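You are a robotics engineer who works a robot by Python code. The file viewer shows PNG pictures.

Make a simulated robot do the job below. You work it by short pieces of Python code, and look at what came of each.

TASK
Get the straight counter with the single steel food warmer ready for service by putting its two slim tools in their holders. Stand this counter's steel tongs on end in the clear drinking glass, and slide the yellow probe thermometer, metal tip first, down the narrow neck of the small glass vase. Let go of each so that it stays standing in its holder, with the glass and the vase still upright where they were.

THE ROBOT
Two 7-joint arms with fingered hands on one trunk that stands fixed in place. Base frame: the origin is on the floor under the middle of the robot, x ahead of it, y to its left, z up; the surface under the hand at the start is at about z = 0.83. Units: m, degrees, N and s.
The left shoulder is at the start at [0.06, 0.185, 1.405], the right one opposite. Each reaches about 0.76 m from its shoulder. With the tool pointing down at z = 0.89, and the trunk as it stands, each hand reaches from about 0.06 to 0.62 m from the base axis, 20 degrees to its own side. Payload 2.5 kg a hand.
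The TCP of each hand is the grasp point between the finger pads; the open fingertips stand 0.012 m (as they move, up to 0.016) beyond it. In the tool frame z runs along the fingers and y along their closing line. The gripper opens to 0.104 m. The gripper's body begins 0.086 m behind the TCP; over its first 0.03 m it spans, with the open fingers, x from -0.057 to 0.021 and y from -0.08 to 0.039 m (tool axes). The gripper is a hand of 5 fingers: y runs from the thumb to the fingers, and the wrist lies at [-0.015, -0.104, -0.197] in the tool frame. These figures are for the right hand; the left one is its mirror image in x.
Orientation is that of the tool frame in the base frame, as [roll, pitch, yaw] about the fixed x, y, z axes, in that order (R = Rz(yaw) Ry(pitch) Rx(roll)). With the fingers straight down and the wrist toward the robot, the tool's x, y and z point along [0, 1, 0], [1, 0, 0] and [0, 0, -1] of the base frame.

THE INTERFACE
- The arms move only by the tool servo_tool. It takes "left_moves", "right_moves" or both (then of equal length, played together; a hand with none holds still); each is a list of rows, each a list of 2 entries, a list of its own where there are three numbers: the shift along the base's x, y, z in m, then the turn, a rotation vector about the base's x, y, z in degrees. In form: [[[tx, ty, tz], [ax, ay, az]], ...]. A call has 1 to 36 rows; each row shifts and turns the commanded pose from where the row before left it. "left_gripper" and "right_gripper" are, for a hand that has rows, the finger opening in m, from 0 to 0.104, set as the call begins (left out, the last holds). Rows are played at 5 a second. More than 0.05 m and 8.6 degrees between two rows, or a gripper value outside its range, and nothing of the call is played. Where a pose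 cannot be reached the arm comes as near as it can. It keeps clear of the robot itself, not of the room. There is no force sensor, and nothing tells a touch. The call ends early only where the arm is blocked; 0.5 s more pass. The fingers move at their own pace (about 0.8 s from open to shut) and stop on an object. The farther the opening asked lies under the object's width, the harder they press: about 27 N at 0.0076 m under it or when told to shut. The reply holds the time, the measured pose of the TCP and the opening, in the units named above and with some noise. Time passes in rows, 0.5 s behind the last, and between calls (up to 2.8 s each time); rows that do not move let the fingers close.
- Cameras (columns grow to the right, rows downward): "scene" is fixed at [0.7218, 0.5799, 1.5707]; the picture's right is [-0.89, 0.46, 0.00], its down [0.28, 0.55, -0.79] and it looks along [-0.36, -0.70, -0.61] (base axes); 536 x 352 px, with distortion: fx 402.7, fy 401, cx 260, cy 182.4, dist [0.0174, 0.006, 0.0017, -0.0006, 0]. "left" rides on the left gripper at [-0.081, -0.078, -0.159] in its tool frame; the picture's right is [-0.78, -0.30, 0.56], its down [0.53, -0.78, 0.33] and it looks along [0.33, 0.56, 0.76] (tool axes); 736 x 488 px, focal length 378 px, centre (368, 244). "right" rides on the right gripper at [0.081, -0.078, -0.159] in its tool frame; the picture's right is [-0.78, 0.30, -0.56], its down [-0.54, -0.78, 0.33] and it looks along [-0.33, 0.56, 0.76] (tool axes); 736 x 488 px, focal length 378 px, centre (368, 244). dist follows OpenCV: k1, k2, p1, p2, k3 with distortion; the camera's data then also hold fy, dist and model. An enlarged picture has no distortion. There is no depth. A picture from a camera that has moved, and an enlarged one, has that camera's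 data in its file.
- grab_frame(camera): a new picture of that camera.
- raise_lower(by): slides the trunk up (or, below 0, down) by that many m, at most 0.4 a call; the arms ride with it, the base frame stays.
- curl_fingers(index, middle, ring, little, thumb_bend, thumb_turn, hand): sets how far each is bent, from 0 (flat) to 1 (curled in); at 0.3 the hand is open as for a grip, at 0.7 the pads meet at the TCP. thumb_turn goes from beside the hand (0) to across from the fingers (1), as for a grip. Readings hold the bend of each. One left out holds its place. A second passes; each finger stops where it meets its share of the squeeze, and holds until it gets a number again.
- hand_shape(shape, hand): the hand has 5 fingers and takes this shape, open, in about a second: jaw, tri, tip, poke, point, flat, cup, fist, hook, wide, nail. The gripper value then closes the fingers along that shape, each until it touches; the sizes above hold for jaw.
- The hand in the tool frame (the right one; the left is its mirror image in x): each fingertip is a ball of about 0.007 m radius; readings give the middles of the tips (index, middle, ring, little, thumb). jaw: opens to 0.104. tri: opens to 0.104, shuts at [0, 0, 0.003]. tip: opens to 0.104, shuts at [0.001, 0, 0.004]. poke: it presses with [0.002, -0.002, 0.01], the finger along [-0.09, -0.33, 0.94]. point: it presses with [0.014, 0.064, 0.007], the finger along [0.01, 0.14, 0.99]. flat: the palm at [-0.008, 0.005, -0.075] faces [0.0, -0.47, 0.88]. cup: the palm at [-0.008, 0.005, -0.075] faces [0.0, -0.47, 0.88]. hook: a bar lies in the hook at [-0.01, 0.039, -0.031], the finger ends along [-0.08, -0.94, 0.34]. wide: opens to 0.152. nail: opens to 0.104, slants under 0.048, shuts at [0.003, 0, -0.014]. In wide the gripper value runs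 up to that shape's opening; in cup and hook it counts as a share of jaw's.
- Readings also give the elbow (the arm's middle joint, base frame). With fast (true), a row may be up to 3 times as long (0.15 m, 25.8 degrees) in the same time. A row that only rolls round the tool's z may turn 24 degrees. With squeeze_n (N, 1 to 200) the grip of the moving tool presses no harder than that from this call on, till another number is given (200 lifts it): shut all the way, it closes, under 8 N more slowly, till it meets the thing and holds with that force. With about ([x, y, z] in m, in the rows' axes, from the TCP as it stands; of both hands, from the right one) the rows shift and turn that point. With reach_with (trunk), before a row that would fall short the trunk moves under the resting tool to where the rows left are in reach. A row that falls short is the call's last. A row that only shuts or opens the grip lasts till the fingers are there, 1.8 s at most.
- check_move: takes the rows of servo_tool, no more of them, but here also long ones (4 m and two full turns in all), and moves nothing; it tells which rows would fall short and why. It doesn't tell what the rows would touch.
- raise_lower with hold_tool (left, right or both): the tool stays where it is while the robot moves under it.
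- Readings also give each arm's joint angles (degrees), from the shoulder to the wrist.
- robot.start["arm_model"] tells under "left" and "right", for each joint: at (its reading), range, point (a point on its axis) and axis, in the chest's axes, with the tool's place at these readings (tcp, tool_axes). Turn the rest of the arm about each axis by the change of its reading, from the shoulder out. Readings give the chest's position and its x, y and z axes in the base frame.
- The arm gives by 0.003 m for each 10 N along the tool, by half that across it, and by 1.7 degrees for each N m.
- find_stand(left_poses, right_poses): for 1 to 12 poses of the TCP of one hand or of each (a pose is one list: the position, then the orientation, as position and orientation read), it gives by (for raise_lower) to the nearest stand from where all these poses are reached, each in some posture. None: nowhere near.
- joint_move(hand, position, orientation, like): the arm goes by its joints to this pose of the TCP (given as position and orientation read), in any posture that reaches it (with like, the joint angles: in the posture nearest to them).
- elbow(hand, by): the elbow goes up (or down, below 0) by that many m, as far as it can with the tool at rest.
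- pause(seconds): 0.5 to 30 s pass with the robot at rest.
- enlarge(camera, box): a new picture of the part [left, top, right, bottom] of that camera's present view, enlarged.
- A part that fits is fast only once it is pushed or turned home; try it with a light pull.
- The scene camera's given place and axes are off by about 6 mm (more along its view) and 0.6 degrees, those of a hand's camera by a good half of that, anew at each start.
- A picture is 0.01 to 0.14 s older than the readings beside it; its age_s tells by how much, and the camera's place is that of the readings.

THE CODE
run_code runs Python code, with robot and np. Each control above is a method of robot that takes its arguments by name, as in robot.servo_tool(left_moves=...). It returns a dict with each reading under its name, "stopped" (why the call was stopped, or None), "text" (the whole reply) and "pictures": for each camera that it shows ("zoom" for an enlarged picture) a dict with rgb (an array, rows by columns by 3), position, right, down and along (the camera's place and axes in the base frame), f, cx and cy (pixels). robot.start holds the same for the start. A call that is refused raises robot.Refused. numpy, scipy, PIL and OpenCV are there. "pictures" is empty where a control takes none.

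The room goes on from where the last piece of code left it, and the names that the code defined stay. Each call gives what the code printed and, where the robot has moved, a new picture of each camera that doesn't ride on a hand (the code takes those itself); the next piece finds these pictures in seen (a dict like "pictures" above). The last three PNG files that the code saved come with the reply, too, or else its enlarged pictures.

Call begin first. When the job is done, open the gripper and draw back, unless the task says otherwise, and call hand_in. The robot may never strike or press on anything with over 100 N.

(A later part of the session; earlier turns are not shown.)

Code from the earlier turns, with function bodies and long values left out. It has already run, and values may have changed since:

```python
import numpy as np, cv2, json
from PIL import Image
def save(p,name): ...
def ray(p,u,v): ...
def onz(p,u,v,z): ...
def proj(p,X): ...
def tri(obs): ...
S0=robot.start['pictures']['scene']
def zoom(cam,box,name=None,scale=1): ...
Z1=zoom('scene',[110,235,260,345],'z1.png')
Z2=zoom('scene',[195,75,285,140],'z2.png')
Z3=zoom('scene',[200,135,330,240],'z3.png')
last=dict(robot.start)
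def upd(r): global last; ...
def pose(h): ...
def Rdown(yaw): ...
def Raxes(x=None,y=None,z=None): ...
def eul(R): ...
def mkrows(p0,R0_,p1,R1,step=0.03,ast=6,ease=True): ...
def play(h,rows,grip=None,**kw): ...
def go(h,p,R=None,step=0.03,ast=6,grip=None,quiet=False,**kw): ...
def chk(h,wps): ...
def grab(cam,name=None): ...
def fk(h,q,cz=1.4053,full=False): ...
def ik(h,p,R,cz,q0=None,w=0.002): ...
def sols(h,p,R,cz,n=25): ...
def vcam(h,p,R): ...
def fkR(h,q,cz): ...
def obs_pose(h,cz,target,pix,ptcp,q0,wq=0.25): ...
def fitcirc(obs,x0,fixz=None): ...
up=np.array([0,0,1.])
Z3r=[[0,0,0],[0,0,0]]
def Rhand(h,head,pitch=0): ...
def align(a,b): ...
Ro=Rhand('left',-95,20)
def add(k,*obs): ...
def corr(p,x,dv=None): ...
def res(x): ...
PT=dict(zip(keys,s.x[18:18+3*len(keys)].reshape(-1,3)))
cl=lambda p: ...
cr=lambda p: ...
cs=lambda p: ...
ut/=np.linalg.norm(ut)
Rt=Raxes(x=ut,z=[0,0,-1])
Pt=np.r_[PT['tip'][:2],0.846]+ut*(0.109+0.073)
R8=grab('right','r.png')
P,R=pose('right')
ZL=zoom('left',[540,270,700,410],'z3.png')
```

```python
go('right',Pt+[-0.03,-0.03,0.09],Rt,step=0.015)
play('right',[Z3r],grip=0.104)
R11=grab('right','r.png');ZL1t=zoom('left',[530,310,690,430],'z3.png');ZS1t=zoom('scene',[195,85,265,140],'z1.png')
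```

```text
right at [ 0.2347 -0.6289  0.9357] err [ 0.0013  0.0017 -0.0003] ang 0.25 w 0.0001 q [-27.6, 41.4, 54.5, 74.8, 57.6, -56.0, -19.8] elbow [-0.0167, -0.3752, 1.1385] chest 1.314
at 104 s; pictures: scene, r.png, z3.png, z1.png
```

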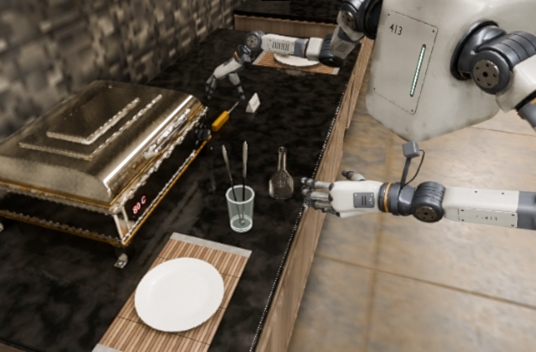

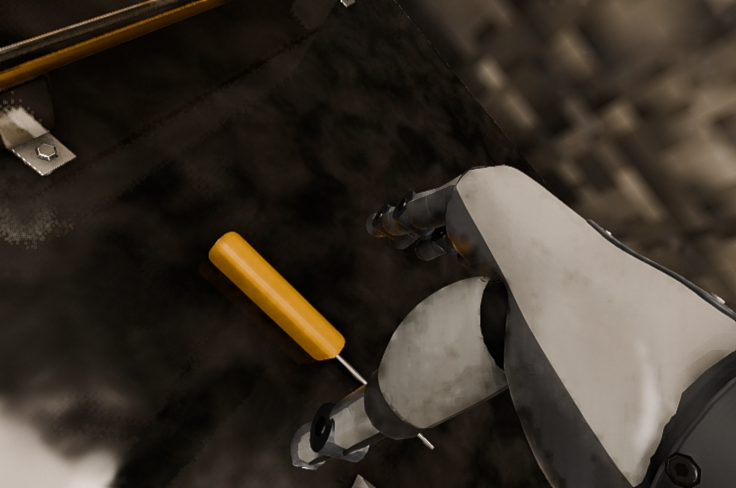

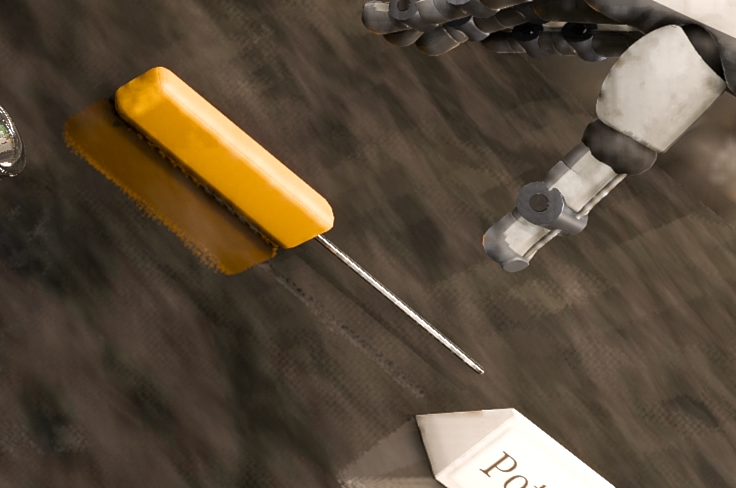

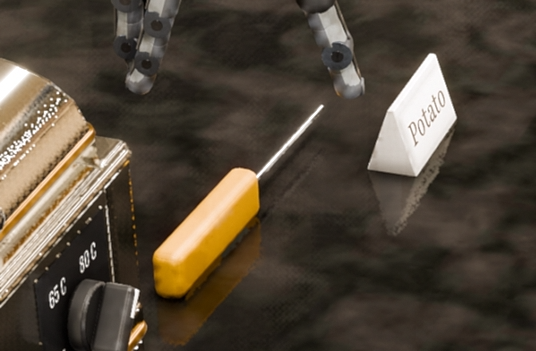

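```python
ZR=zoom('right',[190,215,450,460],'z1.png')
tip,e=tri([(cr(R11),432,447),(cl(ZL1t),483,373),(cs(ZS1t),323,105)]);print(tip,e)
root,e=tri([(cr(R11),337,356),(cl(ZL1t),319,237),(cs(ZS1t),257,177)]);print(root,e)
print(tri([(cr(R11),226,244),(cl(ZL1t),163,78),(cs(ZS1t),168,256)]))
ut=root-tip;print(np.linalg.norm(ut),ut/np.linalg.norm(ut))
print('card',tri([(cl(ZL1t),417,415),(cs(ZS1t),368,169)]),tri([(cl(ZL1t),513,408),(cs(ZS1t),391,108)]))
```

```text
[ 0.1401 -0.7313  0.8492] [0.001, 0.0019, 0.001]
[ 0.2168 -0.661   0.8509] [0.001, 0.0035, 0.0026]
(array([ 0.2988, -0.5917,  0.8575]), [0.0037, 0.0038, 0.0002])
0.10404243957707335 [0.7368 0.676  0.0166]
card (array([ 0.1404, -0.6671,  0.8361]), [0.0006, 0.0006]) (array([ 0.1304, -0.6554,  0.878 ]), [0.0019, 0.0019])
at 106 s; pictures: z1.png
```

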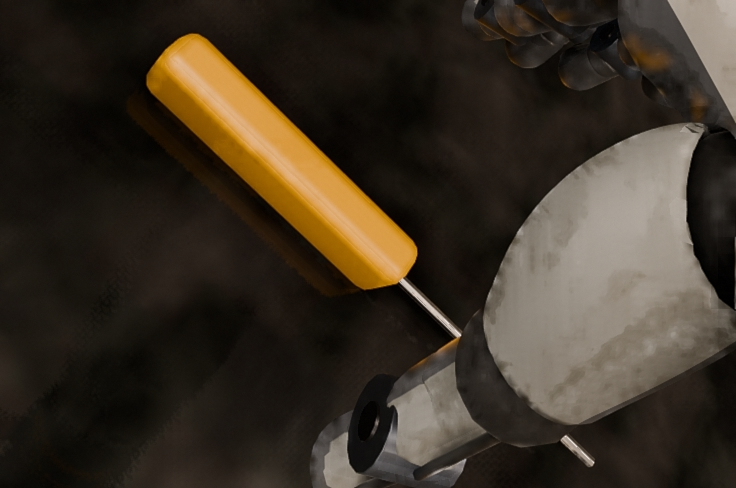

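```python
zc=0.848
t1=onz(cr(ZR),592,464,zc);r1=onz(cr(ZR),402,281,zc);b1=onz(cr(ZR),178,58,zc+0.014);print(t1,r1,b1)
ut=np.r_[(b1-t1)[:2],0];ut/=np.linalg.norm(ut);print(ut,np.linalg.norm(b1-t1))
Rt=Raxes(x=ut,z=[0,0,-1]);Pt=np.r_[r1[:2],0.849]+ut*0.070;print(Pt,eul(Rt))
chk('right',[(Pt+[0,0,0.08],Rt),(Pt,Rt)])
go('right',Pt+[0,0,0.08],Rt,grip=0.052,step=0.02)
go('right',Pt+[0,0,0.03],Rt,step=0.012)
R12=grab('right','r.png');ZL=zoom('left',[500,270,700,410],'z3.png')
```

```text
[ 0.138  -0.7331  0.848 ] [ 0.2161 -0.6637  0.848 ] [ 0.2932 -0.5891  0.862 ]
[0.7331 0.6801 0.    ] 0.21208561918738078
[ 0.2674 -0.6161  0.849 ] [180.0, 0.0, 42.85337947650722]
every row is in reach
right fingertips at the last pose, as now bent (base frame): [[0.31, -0.655, 0.846], [0.299, -0.668, 0.845], [0.286, -0.679, 0.849], [0.274, -0.688, 0.868], [0.226, -0.573, 0.848]]
right at [ 0.2673 -0.6171  0.93  ] err [-0.0001 -0.001   0.001 ] ang 0.53 w 0.046 q [-21.1, 39.1, 47.8, 80.7, 38.2, -57.6, 5.3] elbow [-0.001, -0.3689, 1.1216] chest 1.314
right at [ 0.2659 -0.6154  0.8779] err [-0.0015  0.0007 -0.0011] ang 0.6 w 0.052 q [-17.2, 36.9, 43.3, 71.1, 37.6, -48.9, 1.9] elbow [0.0137, -0.3571, 1.1112] chest 1.314
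at 111 s; pictures: scene, r.png, z3.png
```

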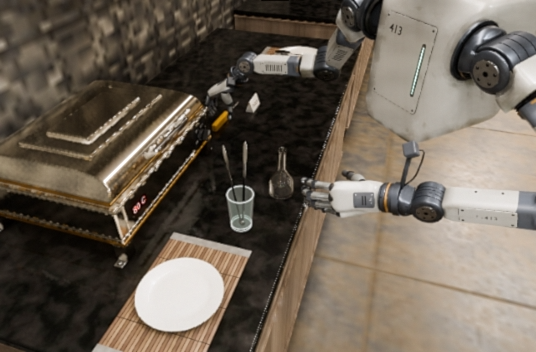

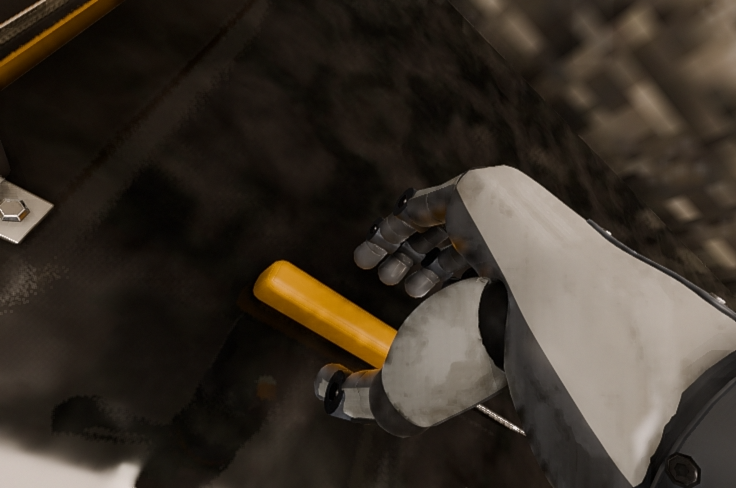

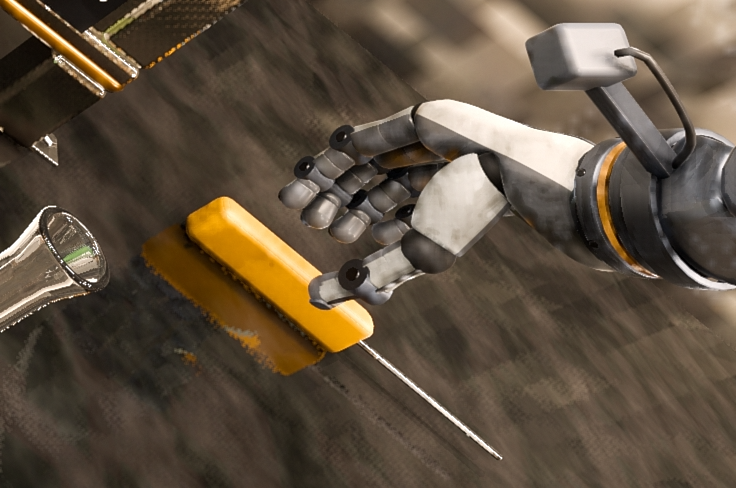

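```python
go('right',Pt+[0,0,-0.002],Rt,step=0.008)
play('right',[Z3r]*2,grip=0.028)
print(last['right_gripper_width'],last['right_fingertips'],pose('right')[0])
ZR=zoom('right',[250,210,470,410],'z1.png');ZL=zoom('left',[535,310,635,390],'z3.png')
```

```text
right at [ 0.2681 -0.6166  0.8473] err [ 0.0007 -0.0005  0.0003] ang 0.61 w 0.052 q [-13.9, 35.8, 40.5, 64.2, 36.8, -42.7, -0.2] elbow [0.0259, -0.3525, 1.1058] chest 1.314
0.0262 [[0.0059, 0.0183, 0.0045], [-0.0107, 0.0212, 0.0035], [-0.0282, 0.022, 0.0006], [-0.0437, 0.0229, -0.0117], [0.0003, -0.0179, 0.0022]] [ 0.268  -0.6165  0.8473]
at 114 s; pictures: scene, z1.png, z3.png
```

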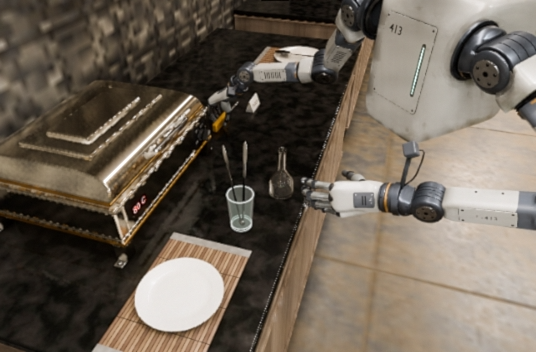

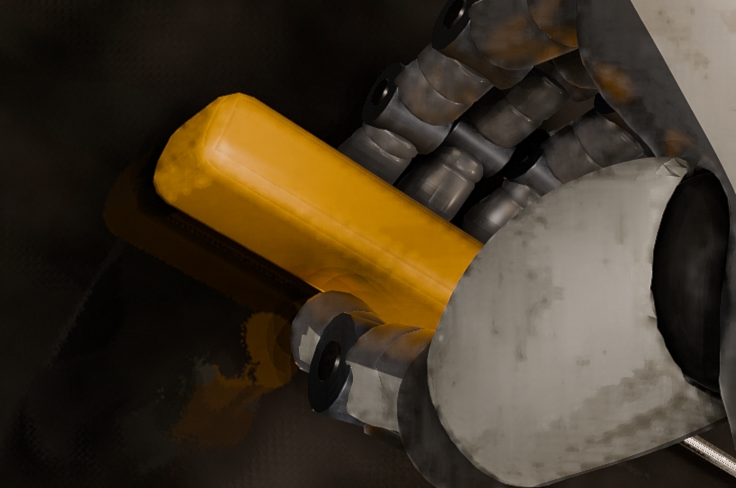

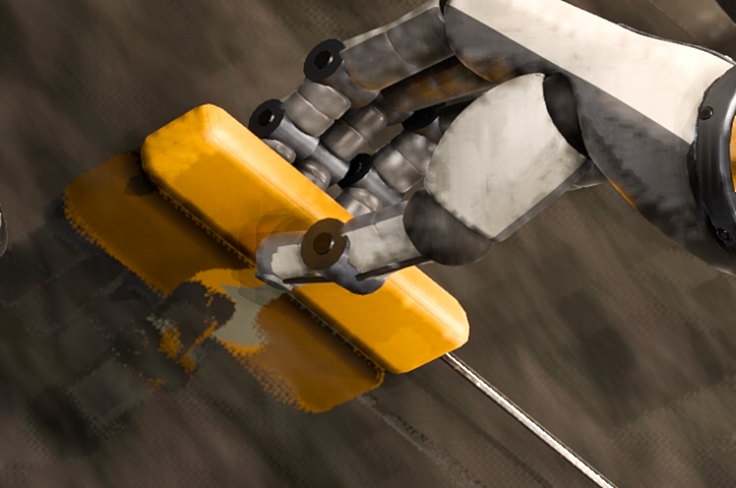

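```python
play('right',[Z3r]*6,grip=0.0,squeeze_n=12);print(last['right_gripper_width'],last['right_fingertips'],pose('right')[0])
upd(robot.pause(seconds=1));print(last['right_gripper_width'],last['right_fingertips'])
go('right',Pt+[0,0,0.025],Rt,step=0.006);print(last['right_fingertips'])
ZR=zoom('right',[250,210,560,470],'z1.png');ZL=zoom('left',[535,290,695,410],'z3.png')
```

```text
0.0136 [[0.0055, 0.0151, 0.0041], [-0.0116, 0.0131, 0.0045], [-0.0272, 0.0109, -0.0007], [-0.0425, 0.0117, -0.0118], [0.0015, -0.0139, 0.0038]] [ 0.2679 -0.6167  0.8473]
0.0134 [[0.0063, 0.0137, 0.004], [-0.0116, 0.0131, 0.0045], [-0.0272, 0.0109, -0.0007], [-0.0425, 0.0117, -0.0118], [0.0015, -0.0139, 0.0038]]
right at [ 0.2671 -0.6173  0.8718] err [-0.0003 -0.0012 -0.0022] ang 0.23 w 0.0133 q [-16.6, 36.6, 42.6, 70.1, 37.0, -47.3, 1.7] elbow [0.0146, -0.3566, 1.1106] chest 1.314
[[0.0063, 0.0137, 0.004], [-0.0116, 0.0131, 0.0045], [-0.0266, 0.0117, 0.0009], [-0.0425, 0.0117, -0.0118], [0.0015, -0.0139, 0.0038]]
at 118 s; pictures: scene, z1.png, z3.png
```

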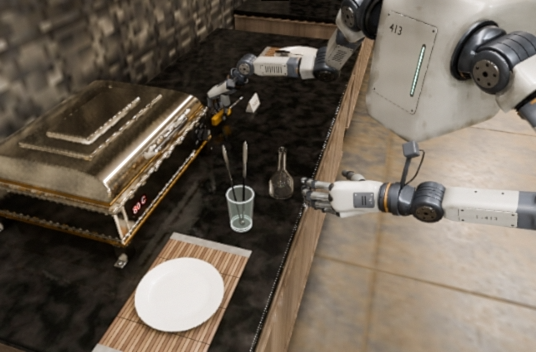

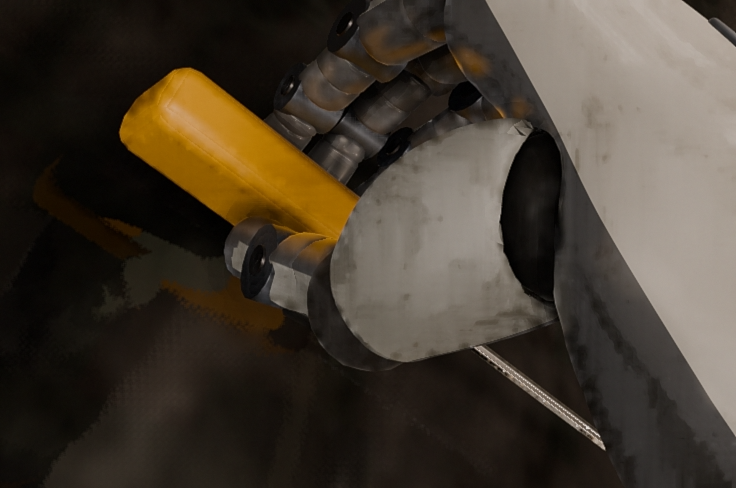

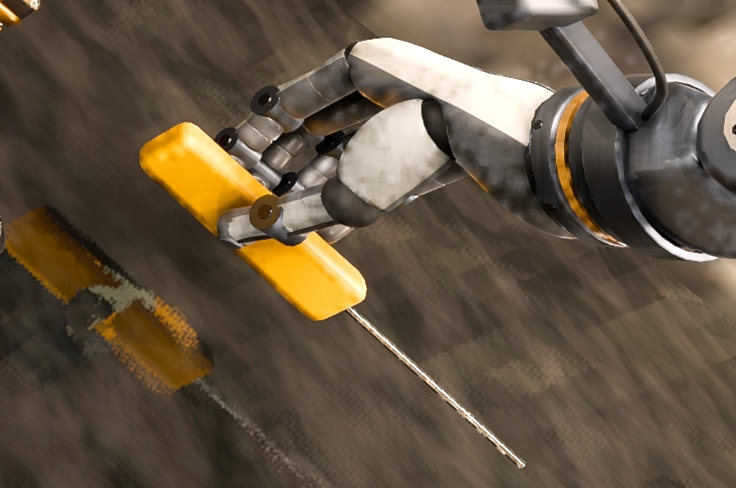

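```python
Rq=Rhand('right',90,0)
chk('right',[([0.24,-0.59,1.02],Rt),([0.23,-0.40,1.15],Rq),([0.25,-0.27,1.19],Rq),([0.257,-0.19,1.19],Rq),([0.257,-0.19,1.05],Rq)])
go('right',[0.24,-0.59,1.02],Rt,step=0.02)
go('right',[0.23,-0.40,1.15],Rq,step=0.02,ast=5)
print(last['right_fingertips'])
L17=grab('left','l.png');R13=grab('right','r.png')
```

```text
every row is in reach
right fingertips at the last pose, as now bent (base frame): [[0.271, -0.185, 1.058], [0.27, -0.185, 1.041], [0.269, -0.189, 1.025], [0.268, -0.201, 1.01], [0.243, -0.186, 1.053]]
right at [ 0.2401 -0.5882  1.0221] err [0.0001 0.0018 0.0021] ang 0.25 w 0.0135 q [-30.6, 38.5, 61.5, 102.1, 41.8, -75.1, 11.1] elbow [-0.0348, -0.3691, 1.1365] chest 1.314
right at [ 0.2292 -0.4025  1.1508] err [-0.0008 -0.0025  0.0008] ang 0.36 w 0.0132 q [-26.2, 42.4, 57.3, 70.2, 135.1, -107.7, 1.9] elbow [-0.0139, -0.3767, 1.1412] chest 1.3139
[[0.0063, 0.0137, 0.004], [-0.0116, 0.0131, 0.0045], [-0.0266, 0.0117, 0.0009], [-0.0415, 0.012, -0.0135], [0.0004, -0.0147, 0.0028]]
at 125 s; pictures: scene, l.png, r.png
```

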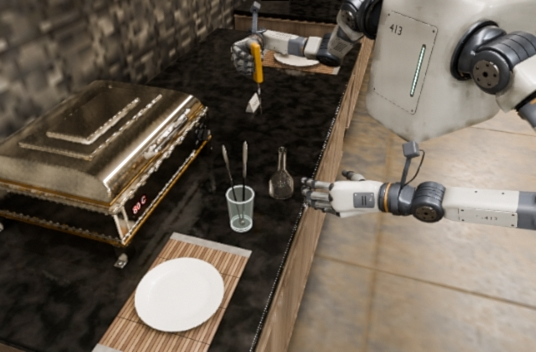

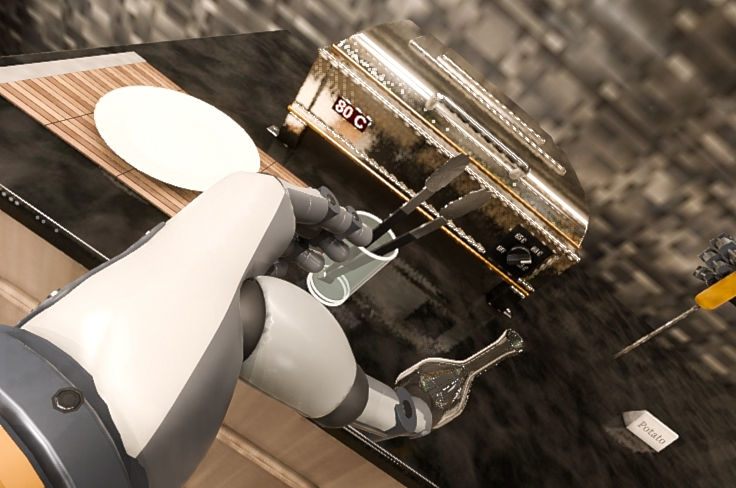

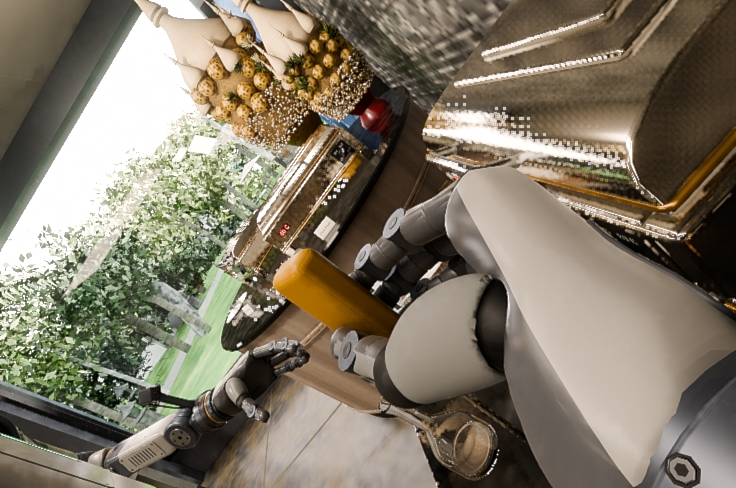

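```python
go('right',[0.255,-0.26,1.19],Rq,step=0.02)
L18=grab('left','l.png')
P,R=pose('right');Tp=P+R.apply([-0.175,-0.01,0.005])
print(proj(cl(L18),Tp),proj(cs(S0),Tp),proj(cl(L18),P))
ZL=zoom('left',[490,240,720,390],'z1.png');ZS=zoom('scene',[230,60,330,165],'z2.png');ZR=zoom('right',[430,370,580,487],'z3.png')
```

```text
right at [ 0.2561 -0.2582  1.1881] err [ 0.0011  0.0018 -0.0019] ang 0.22 w 0.0132 q [-32.5, 25.4, 54.5, 114.9, 131.1, -84.2, 17.8] elbow [-0.0577, -0.316, 1.1076] chest 1.3139
[580.6897 329.9949] [275.3756 126.6255] [780.454  200.3341]
at 128 s; pictures: scene, z1.png, z2.png, z3.png
```

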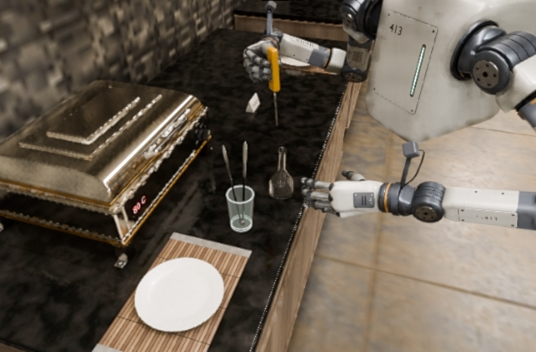

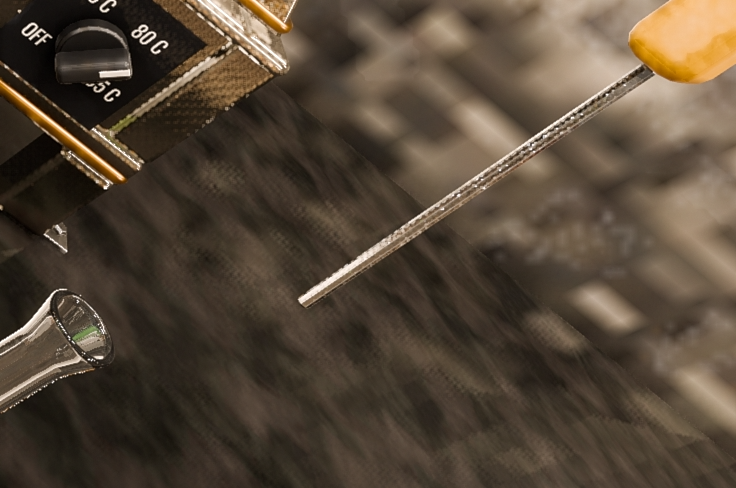

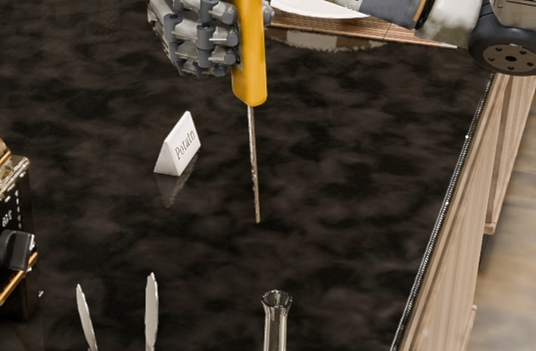

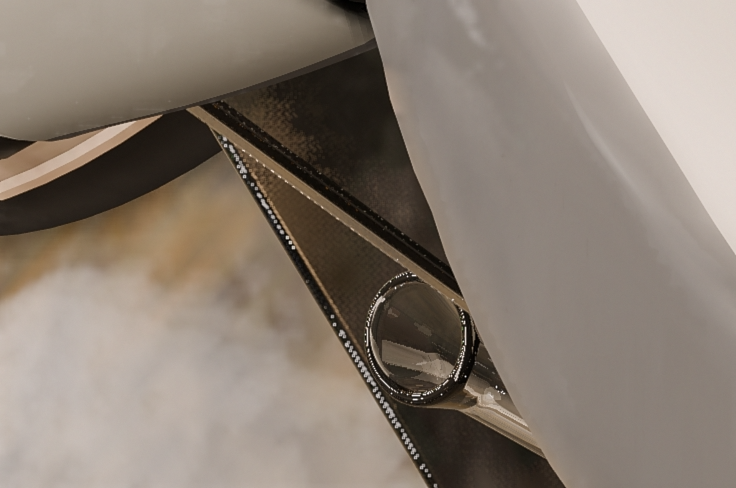

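```python
tp,e=tri([(cl(ZL),301,302),(cs(ZS),258,222)]);print('tip',tp,e)
rt,e=tri([(cl(ZL),649,69),(cs(ZS),250,105)]);print('root',rt,e)
Vr,e=tri([(cl(ZL),81,329),(cs(ZS),277,299)]);print('vase',Vr,e, tri([(cl(ZL),81,329),(cs(ZS),277,299),(cr(ZR),419,339)]))
d=rt-tp;print(np.linalg.norm(d),d/np.linalg.norm(d))
P,R=pose('right');tip_t=R.inv().apply(tp-P);root_t=R.inv().apply(rt-P);print(tip_t,root_t)
# right camera: plane of the probe
o,d1=ray(cr(ZR),203,105);o,d2=ray(cr(ZR),462,292);n=np.cross(d1,d2);n/=np.linalg.norm(n);print('off plane',n,(tp-o)@n,(rt-o)@n)
```

```text
tip [ 0.2424 -0.2506  1.0143] [0.0006, 0.0006]
root [ 0.251  -0.2521  1.1204] [0.002, 0.002]
vase [ 0.2582 -0.1896  0.9794] [0.0005, 0.0005] (array([ 0.2566, -0.1921,  0.9776]), [0.0021, 0.0005, 0.0021])
0.10646719490448929 [ 0.0813 -0.0137  0.9966]
[-0.1738 -0.0139  0.0074] [-0.0677 -0.0051  0.006 ]
off plane [-0.8887  0.4521  0.0764] -0.0005746237372445986 -0.000818130125903963
at 128 s; pictures: none, as the robot has not moved
```

```python
Rv=align(d,up)*R;print(eul(Rv))
Pv=Vr+[0,0,0.03]-Rv.apply(tip_t)
chk('right',[(Pv,Rv),(Pv-[0,0,0.14],Rv)])
go('right',Pv,Rv,step=0.015,ast=3)
go('right',Pv-[0,0,0.016],Rv,step=0.006)
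ZL=zoom('left',[480,225,680,380],'z1.png');ZS=zoom('scene',[240,100,320,180],'z2.png');ZR=zoom('right',[430,370,580,487],'z3.png')
```

```text
[98.64388149562275, -85.23099763701603, 171.55993268145235]
every row is in reach
right fingertips at the last pose, as now bent (base frame): [[0.271, -0.191, 1.052], [0.271, -0.192, 1.035], [0.272, -0.196, 1.019], [0.273, -0.209, 1.004], [0.242, -0.193, 1.044]]
right at [ 0.2588 -0.1956  1.1835] err [ 0.0011 -0.0008 -0.0004] ang 0.54 w 0.0133 q [-33.5, 17.1, 47.5, 126.6, 125.0, -77.4, 14.3] elbow [-0.0701, -0.2777, 1.0974] chest 1.3161
right at [ 0.2566 -0.1955  1.1708] err [-0.0011 -0.0007  0.0029] ang 0.38 w 0.0133 q [-33.4, 15.8, 45.9, 124.1, 124.6, -79.1, 10.9] elbow [-0.0716, -0.2715, 1.0943] chest 1.3161
at 131 s; pictures: scene, z1.png, z2.png, z3.png
```

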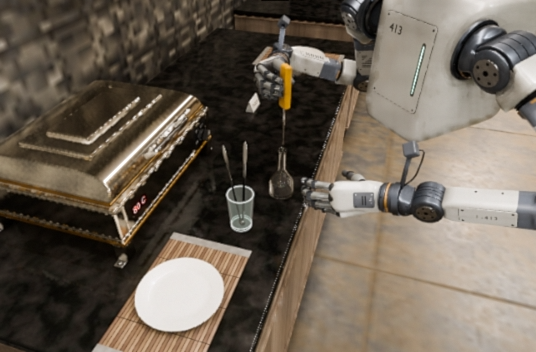

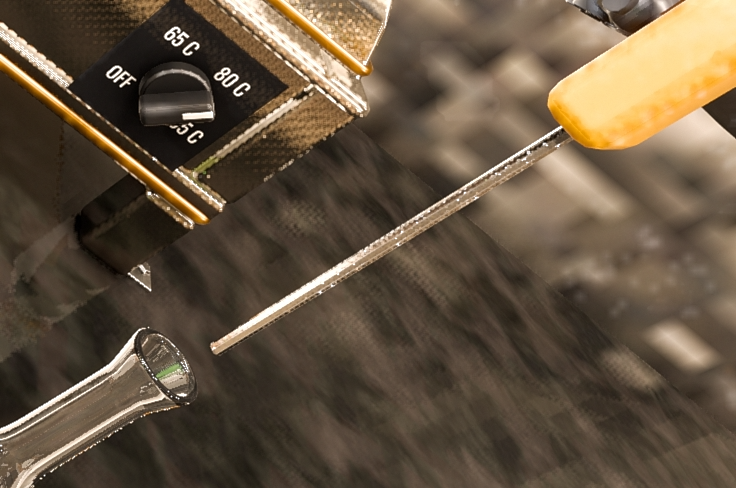

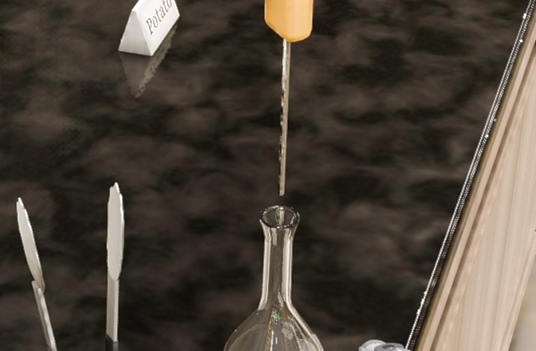

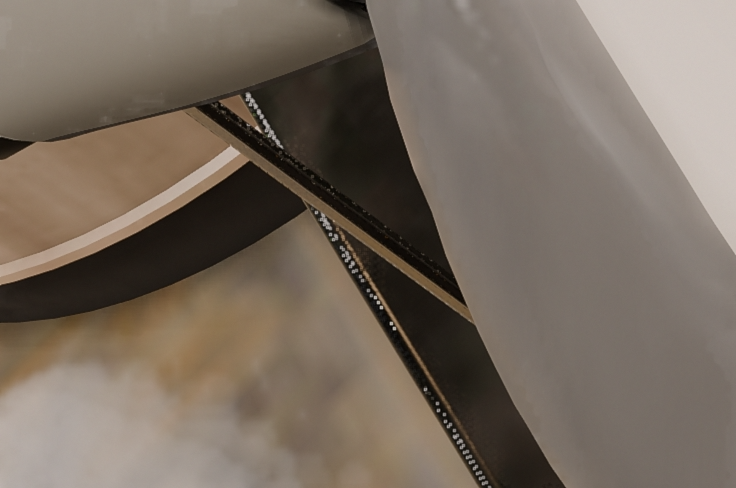

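```python
tp,e=tri([(cl(ZL),213,349),(cs(ZS),281.5,194)]);print('tip',tp,e)
rt,e=tri([(cl(ZL),566,134),(cs(ZS),287,40)]);print('root',rt,e)
Vr,e=tri([(cl(ZL),166,366),(cs(ZS),280,216)]);print('vase',Vr,e)
nk,e=tri([(cl(ZL),30,448),(cs(ZS),276,300)]);print('neck',nk,e)
d=rt-tp;print(np.linalg.norm(d),d/np.linalg.norm(d),tp-Vr)
```

```text
tip [ 0.256  -0.1924  0.9941] [0.0006, 0.0006]
root [ 0.2565 -0.1917  1.0996] [0.0019, 0.0019]
vase [ 0.2582 -0.1895  0.9802] [0.0004, 0.0004]
neck [ 0.2593 -0.189   0.9207] [0.0029, 0.0029]
0.1055261389082553 [0.0047 0.0067 1.    ] [-0.0022 -0.0029  0.0139]
at 131 s; pictures: none, as the robot has not moved
```

```python
play('right',[[[0.001,0.00125,0],[0,0,0]]]*2+[[[0,0,-0.005],[0,0,0]]]*5);print(pose('right')[0],last['right_orientation'])
ZL=zoom('left',[465,260,625,390],'z1.png');ZS=zoom('scene',[245,110,320,185],'z2.png')
```

```text
[ 0.2585 -0.193   1.1455] [98.1, -85.0, 172.4]
at 133 s; pictures: scene, z1.png, z2.png
```

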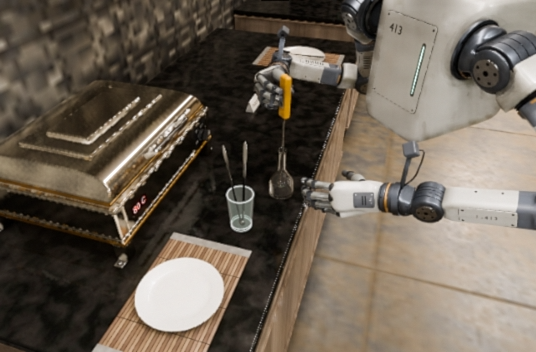

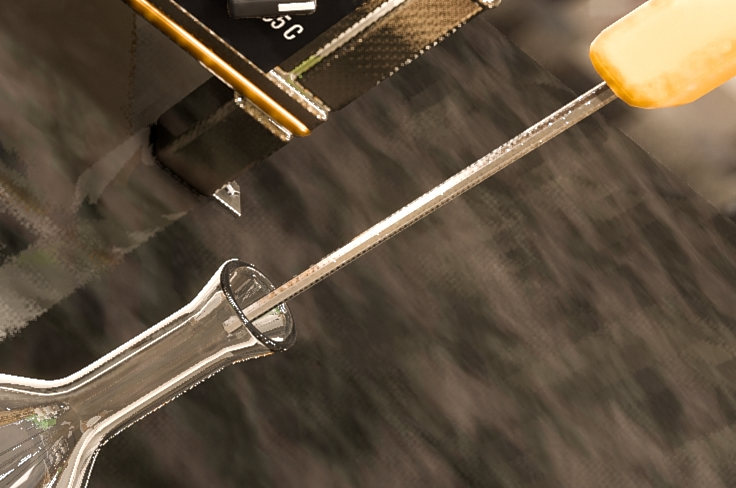

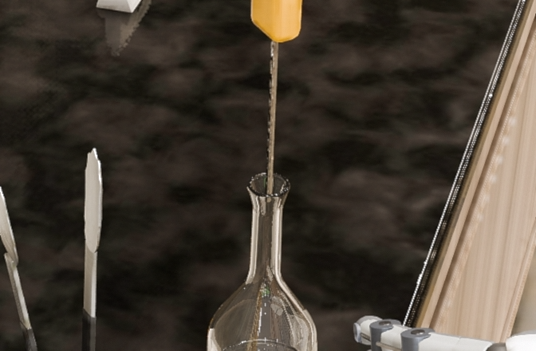

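```python
play('right',[[[0,0,-0.007],[0,0,0]]]*5);print(pose('right')[0],last['right_orientation'],last['right_joint angles'])
ZLa=zoom('left',[440,270,600,410],'z3.png')
play('right',[[[0,0,-0.007],[0,0,0]]]*5);print(pose('right')[0],last['right_orientation'],last['right_joint angles'])
ZL=zoom('left',[440,270,600,410],'z1.png');ZS=zoom('scene',[245,115,320,205],'z2.png')
```

```text
[ 0.2577 -0.191   1.1087] [98.1, -85.0, 172.4] [-32.1, 12.3, 40.0, 114.1, 120.6, -82.6, -0.6]
[ 0.2587 -0.191   1.0744] [98.1, -85.0, 172.4] [-32.8, 13.7, 35.5, 107.4, 121.6, -81.7, -8.6]
at 136 s; pictures: scene, z3.png, z1.png, z2.png
```

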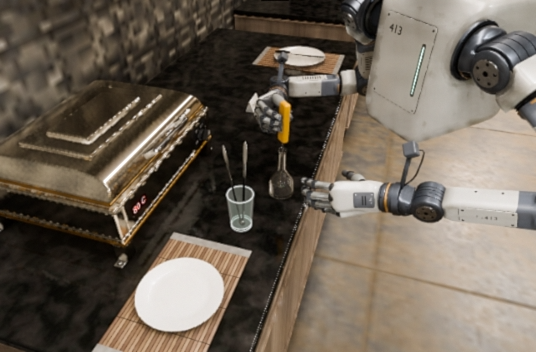

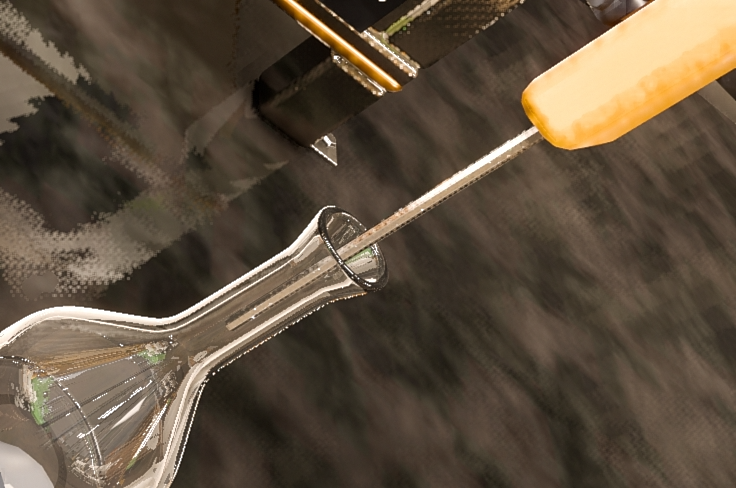

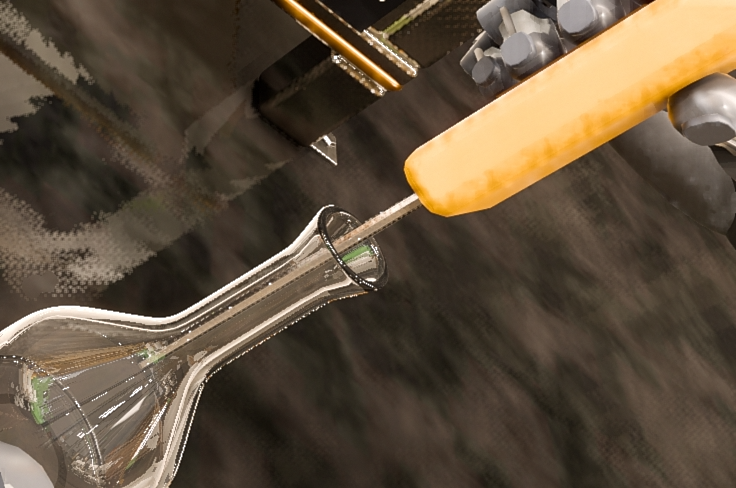

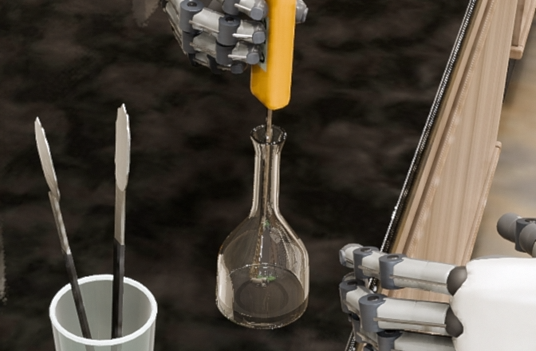

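```python
play('right',[[[-0.00025,0,-0.004],[0,0,0]]]*5);print(pose('right')[0],last['right_orientation'])
ZL=zoom('left',[470,300,570,380],'z1.png');ZS=zoom('scene',[252,120,312,175],'z2.png')
```

```text
[ 0.2583 -0.1918  1.0533] [98.1, -85.0, 172.4]
at 137 s; pictures: scene, z1.png, z2.png
```

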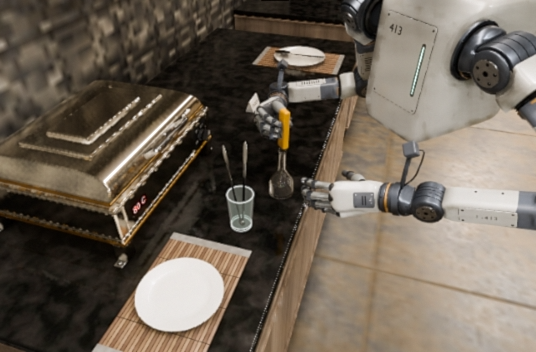

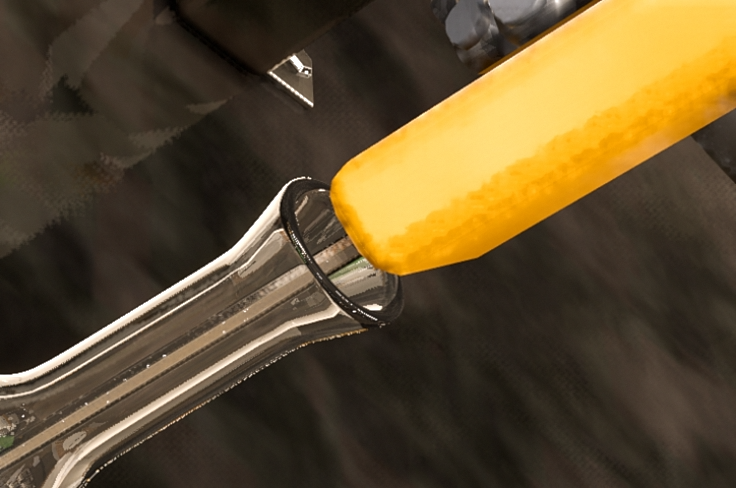

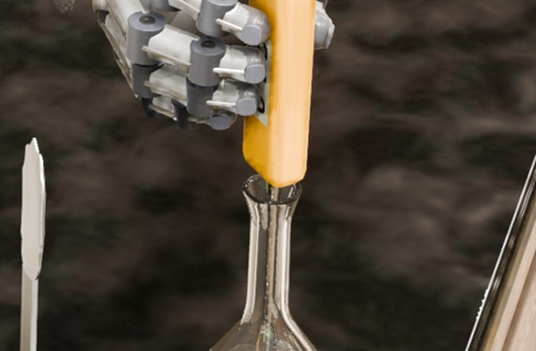

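```python
play('right',[[[0,0,-0.00185],[0,0,0]]]*3);print(pose('right')[0],last['right_orientation'])
ZL=zoom('left',[470,300,570,380],'z1.png');ZS=zoom('scene',[252,120,312,175],'z2.png')
```

```text
[ 0.2583 -0.1927  1.048 ] [98.1, -85.0, 172.4]
at 138 s; pictures: scene, z1.png, z2.png
```

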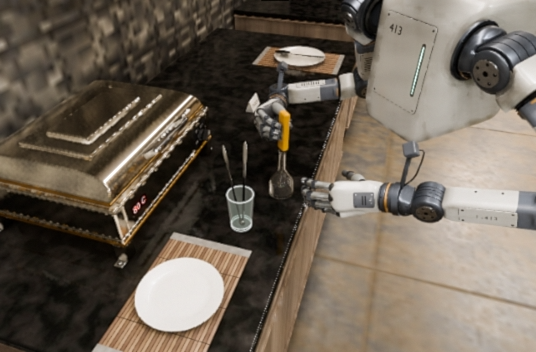

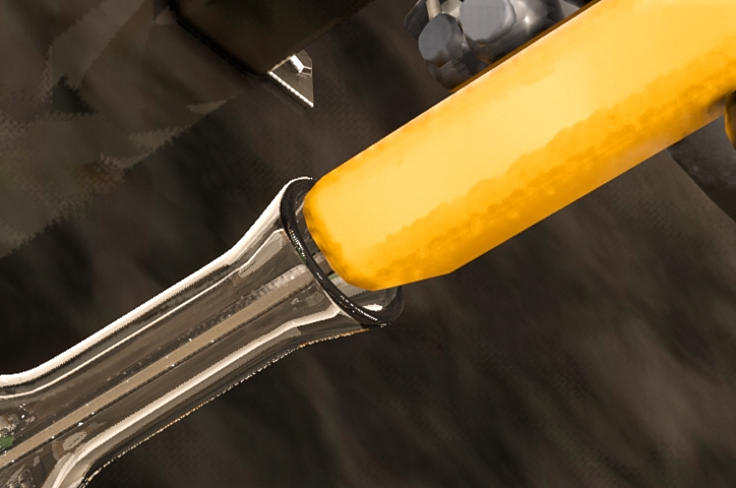

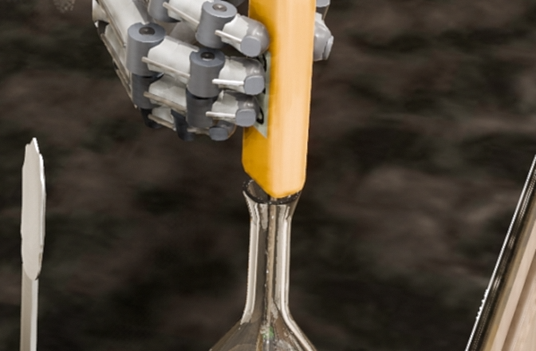

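```python
play('right',[[[0,0,-0.001],[0,0,0]]]*2);print(pose('right')[0],last['right_orientation'])
ZLa=zoom('left',[470,300,570,380],'z3.png')
for g in (0.016,0.022,0.03,0.04):
    play('right',[Z3r],grip=g);print(g,last['right_gripper_width'])
ZL=zoom('left',[420,210,720,430],'z1.png');ZS=zoom('scene',[235,90,335,205],'z2.png')
```

```text
[ 0.2571 -0.1928  1.0466] [98.1, -85.0, 172.4]
0.016 0.0144
0.022 0.0217
0.03 0.0291
0.04 0.0387
at 141 s; pictures: scene, z3.png, z1.png, z2.png
```

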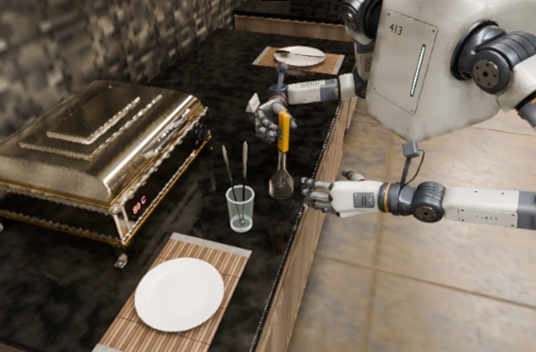

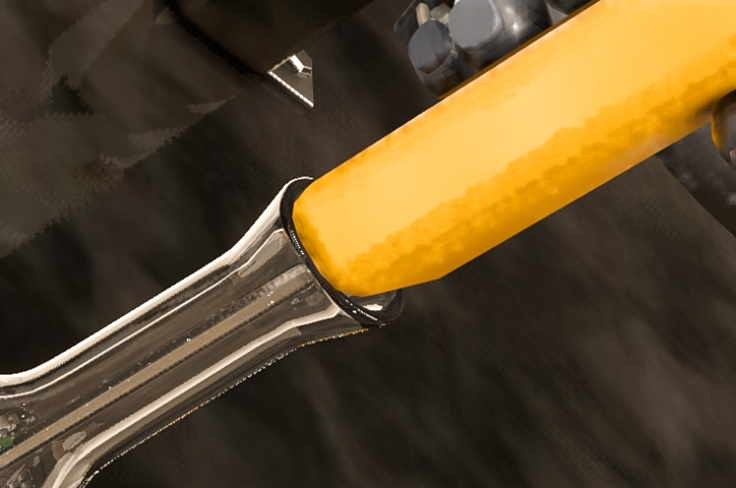

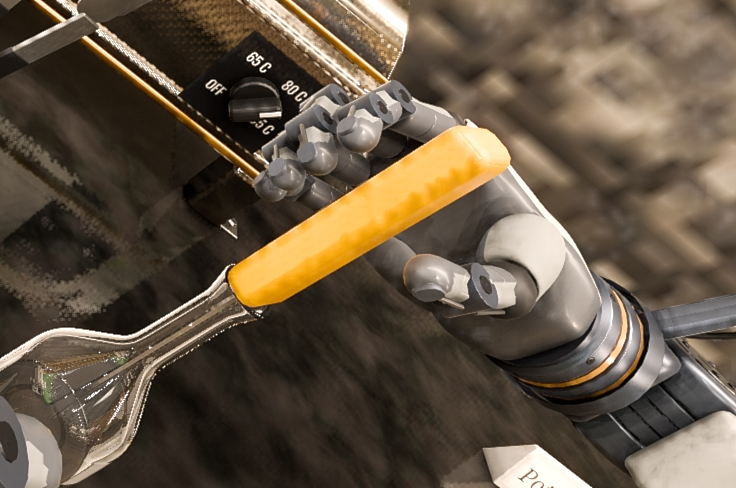

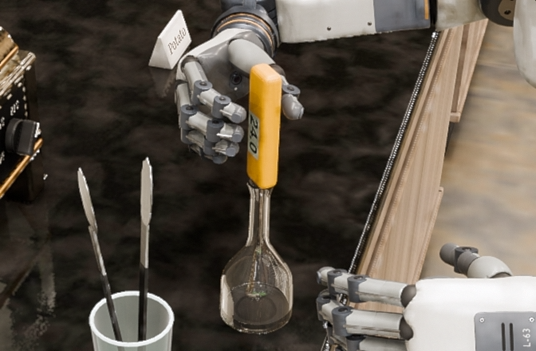

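```python
play('right',[Z3r],grip=0.075)
P,R=pose('right')
go('right',P+[0,-0.05,0.005],R,step=0.012)
go('right',P+[-0.02,-0.16,0.06],R,step=0.025,grip=0.104)
go('left',[0.27,0.12,1.08],Ro,grip=0.104)
upd(robot.pause(seconds=5))
L19=grab('left','l.png');ZS=zoom('scene',[190,90,340,245],'z2.png');R14=grab('right','r.png')
```

```text
right at [ 0.2574 -0.2411  1.0519] err [0.0003 0.0017 0.0001] ang 0.14 w 0.0749 q [-28.7, 19.4, 38.2, 93.0, 124.8, -88.8, -13.4] elbow [-0.0475, -0.2834, 1.0878] chest 1.3157
right at [ 0.2363 -0.3541  1.1071] err [-0.0008 -0.0013  0.0003] ang 0.42 w 0.0967 q [-27.8, 34.7, 49.9, 77.2, 134.6, -101.4, -8.2] elbow [-0.0276, -0.3498, 1.118] chest 1.3157
left at [0.2707 0.1211 1.0822] err [0.0007 0.0011 0.0022] ang 0.51 w 0.0965 q [-24.0, 99.0, -36.3, 131.1, 54.1, 32.7, 72.6] elbow [0.0869, 0.4549, 1.338] chest 1.3157
at 154 s; pictures: scene, l.png, z2.png, r.png
```

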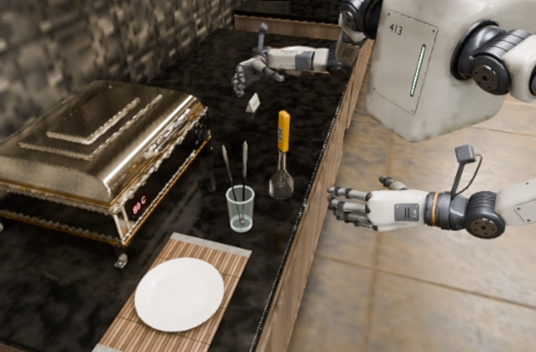

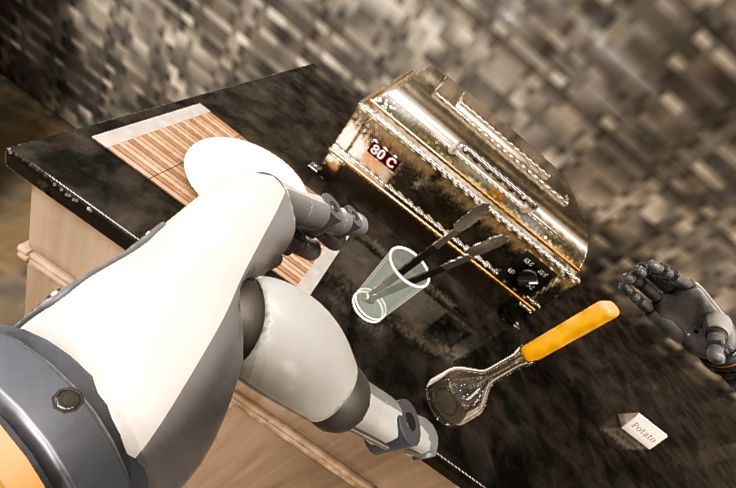

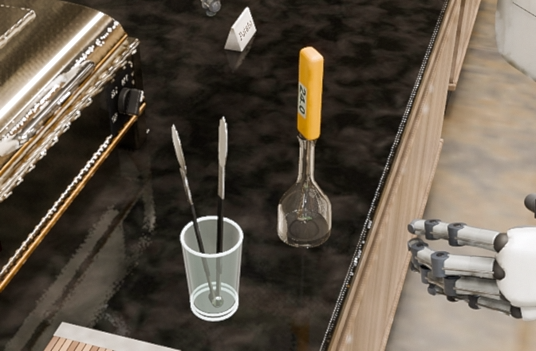

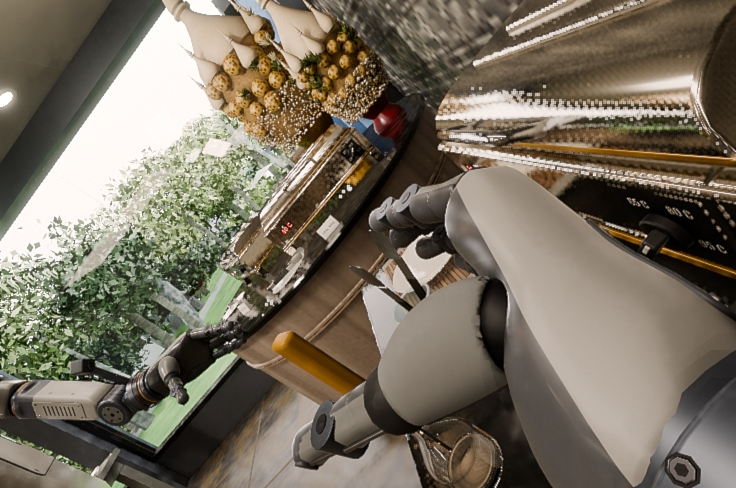

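```python
A=zoom('scene',[200,135,330,240]);B=zoom('scene',[110,235,260,345]);C=zoom('scene',[195,75,285,140])
im=np.vstack([np.hstack([Z3['rgb'],A['rgb']]),np.hstack([Z1['rgb'],B['rgb']]),np.hstack([Z2['rgb'],C['rgb']])]);Image.fromarray(im).save('cmp.png')
def lean(a,b): d=a-b;return round(float(np.degrees(np.arccos(d[2]/np.linalg.norm(d)))),1)
h,_=tri([(cl(L19),369,297),(cs(ZS),217,301)]);ta,_=tri([(cl(L19),488,205),(cs(ZS),173,125)]);tb,_=tri([(cl(L19),508,237),(cs(ZS),223,117)])
print('tongs',h,ta,tb,lean((ta+tb)/2,h))
t0,_=tri([(cl(L19),526,354),(cs(ZS),308,135)]);t1,_=tri([(cl(L19),612,308),(cs(ZS),311,54)]);print('thermo',t0,t1,lean(t1,t0))
```

```text
tongs [ 0.4199 -0.1088  0.8529] [ 0.4321 -0.1764  1.0518] [ 0.3779 -0.1677  1.0516] 18.1
thermo [ 0.2599 -0.1865  0.9813] [ 0.2578 -0.1902  1.0873] 2.3
at 156 s; pictures: cmp.png
```

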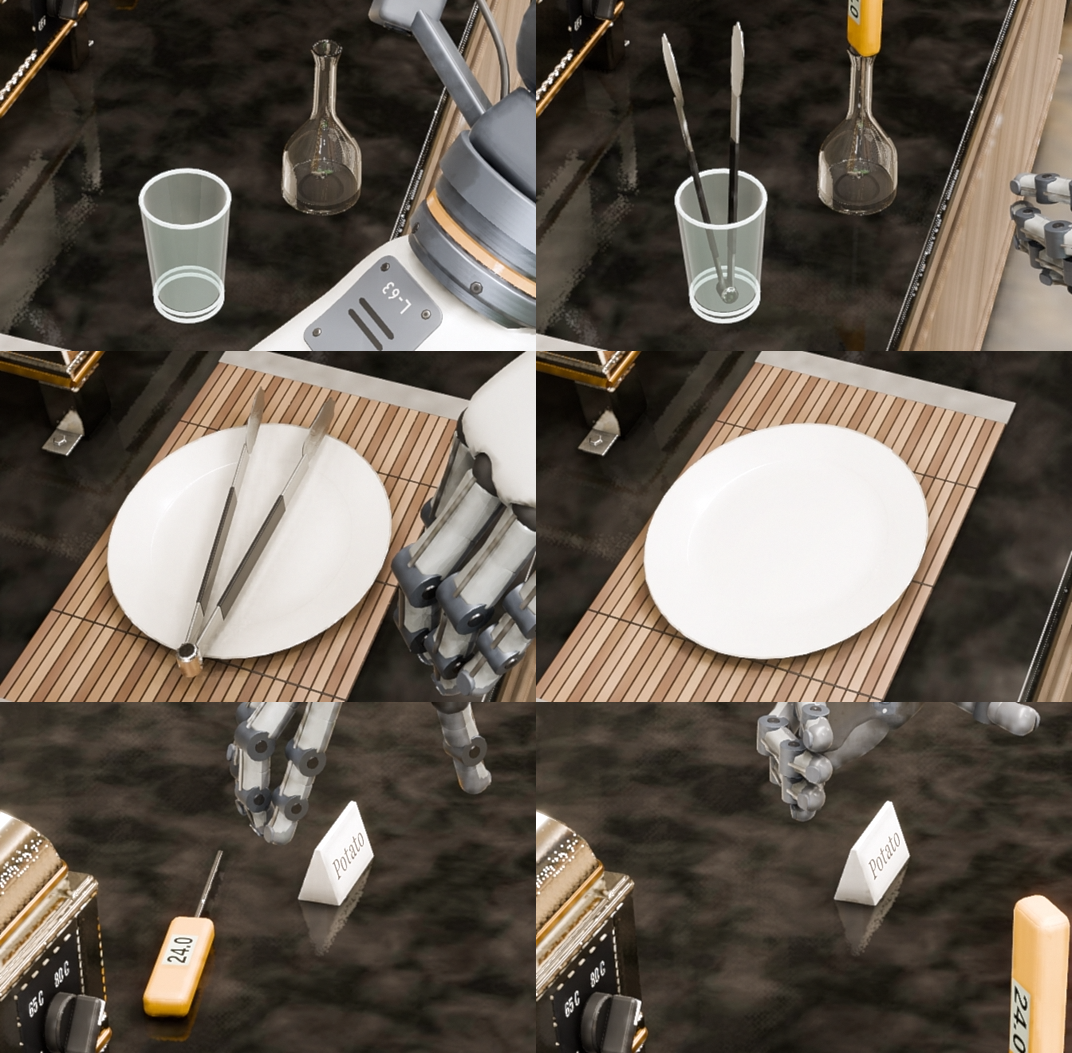

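Request:
hand_in()

```text
Handed in.
```

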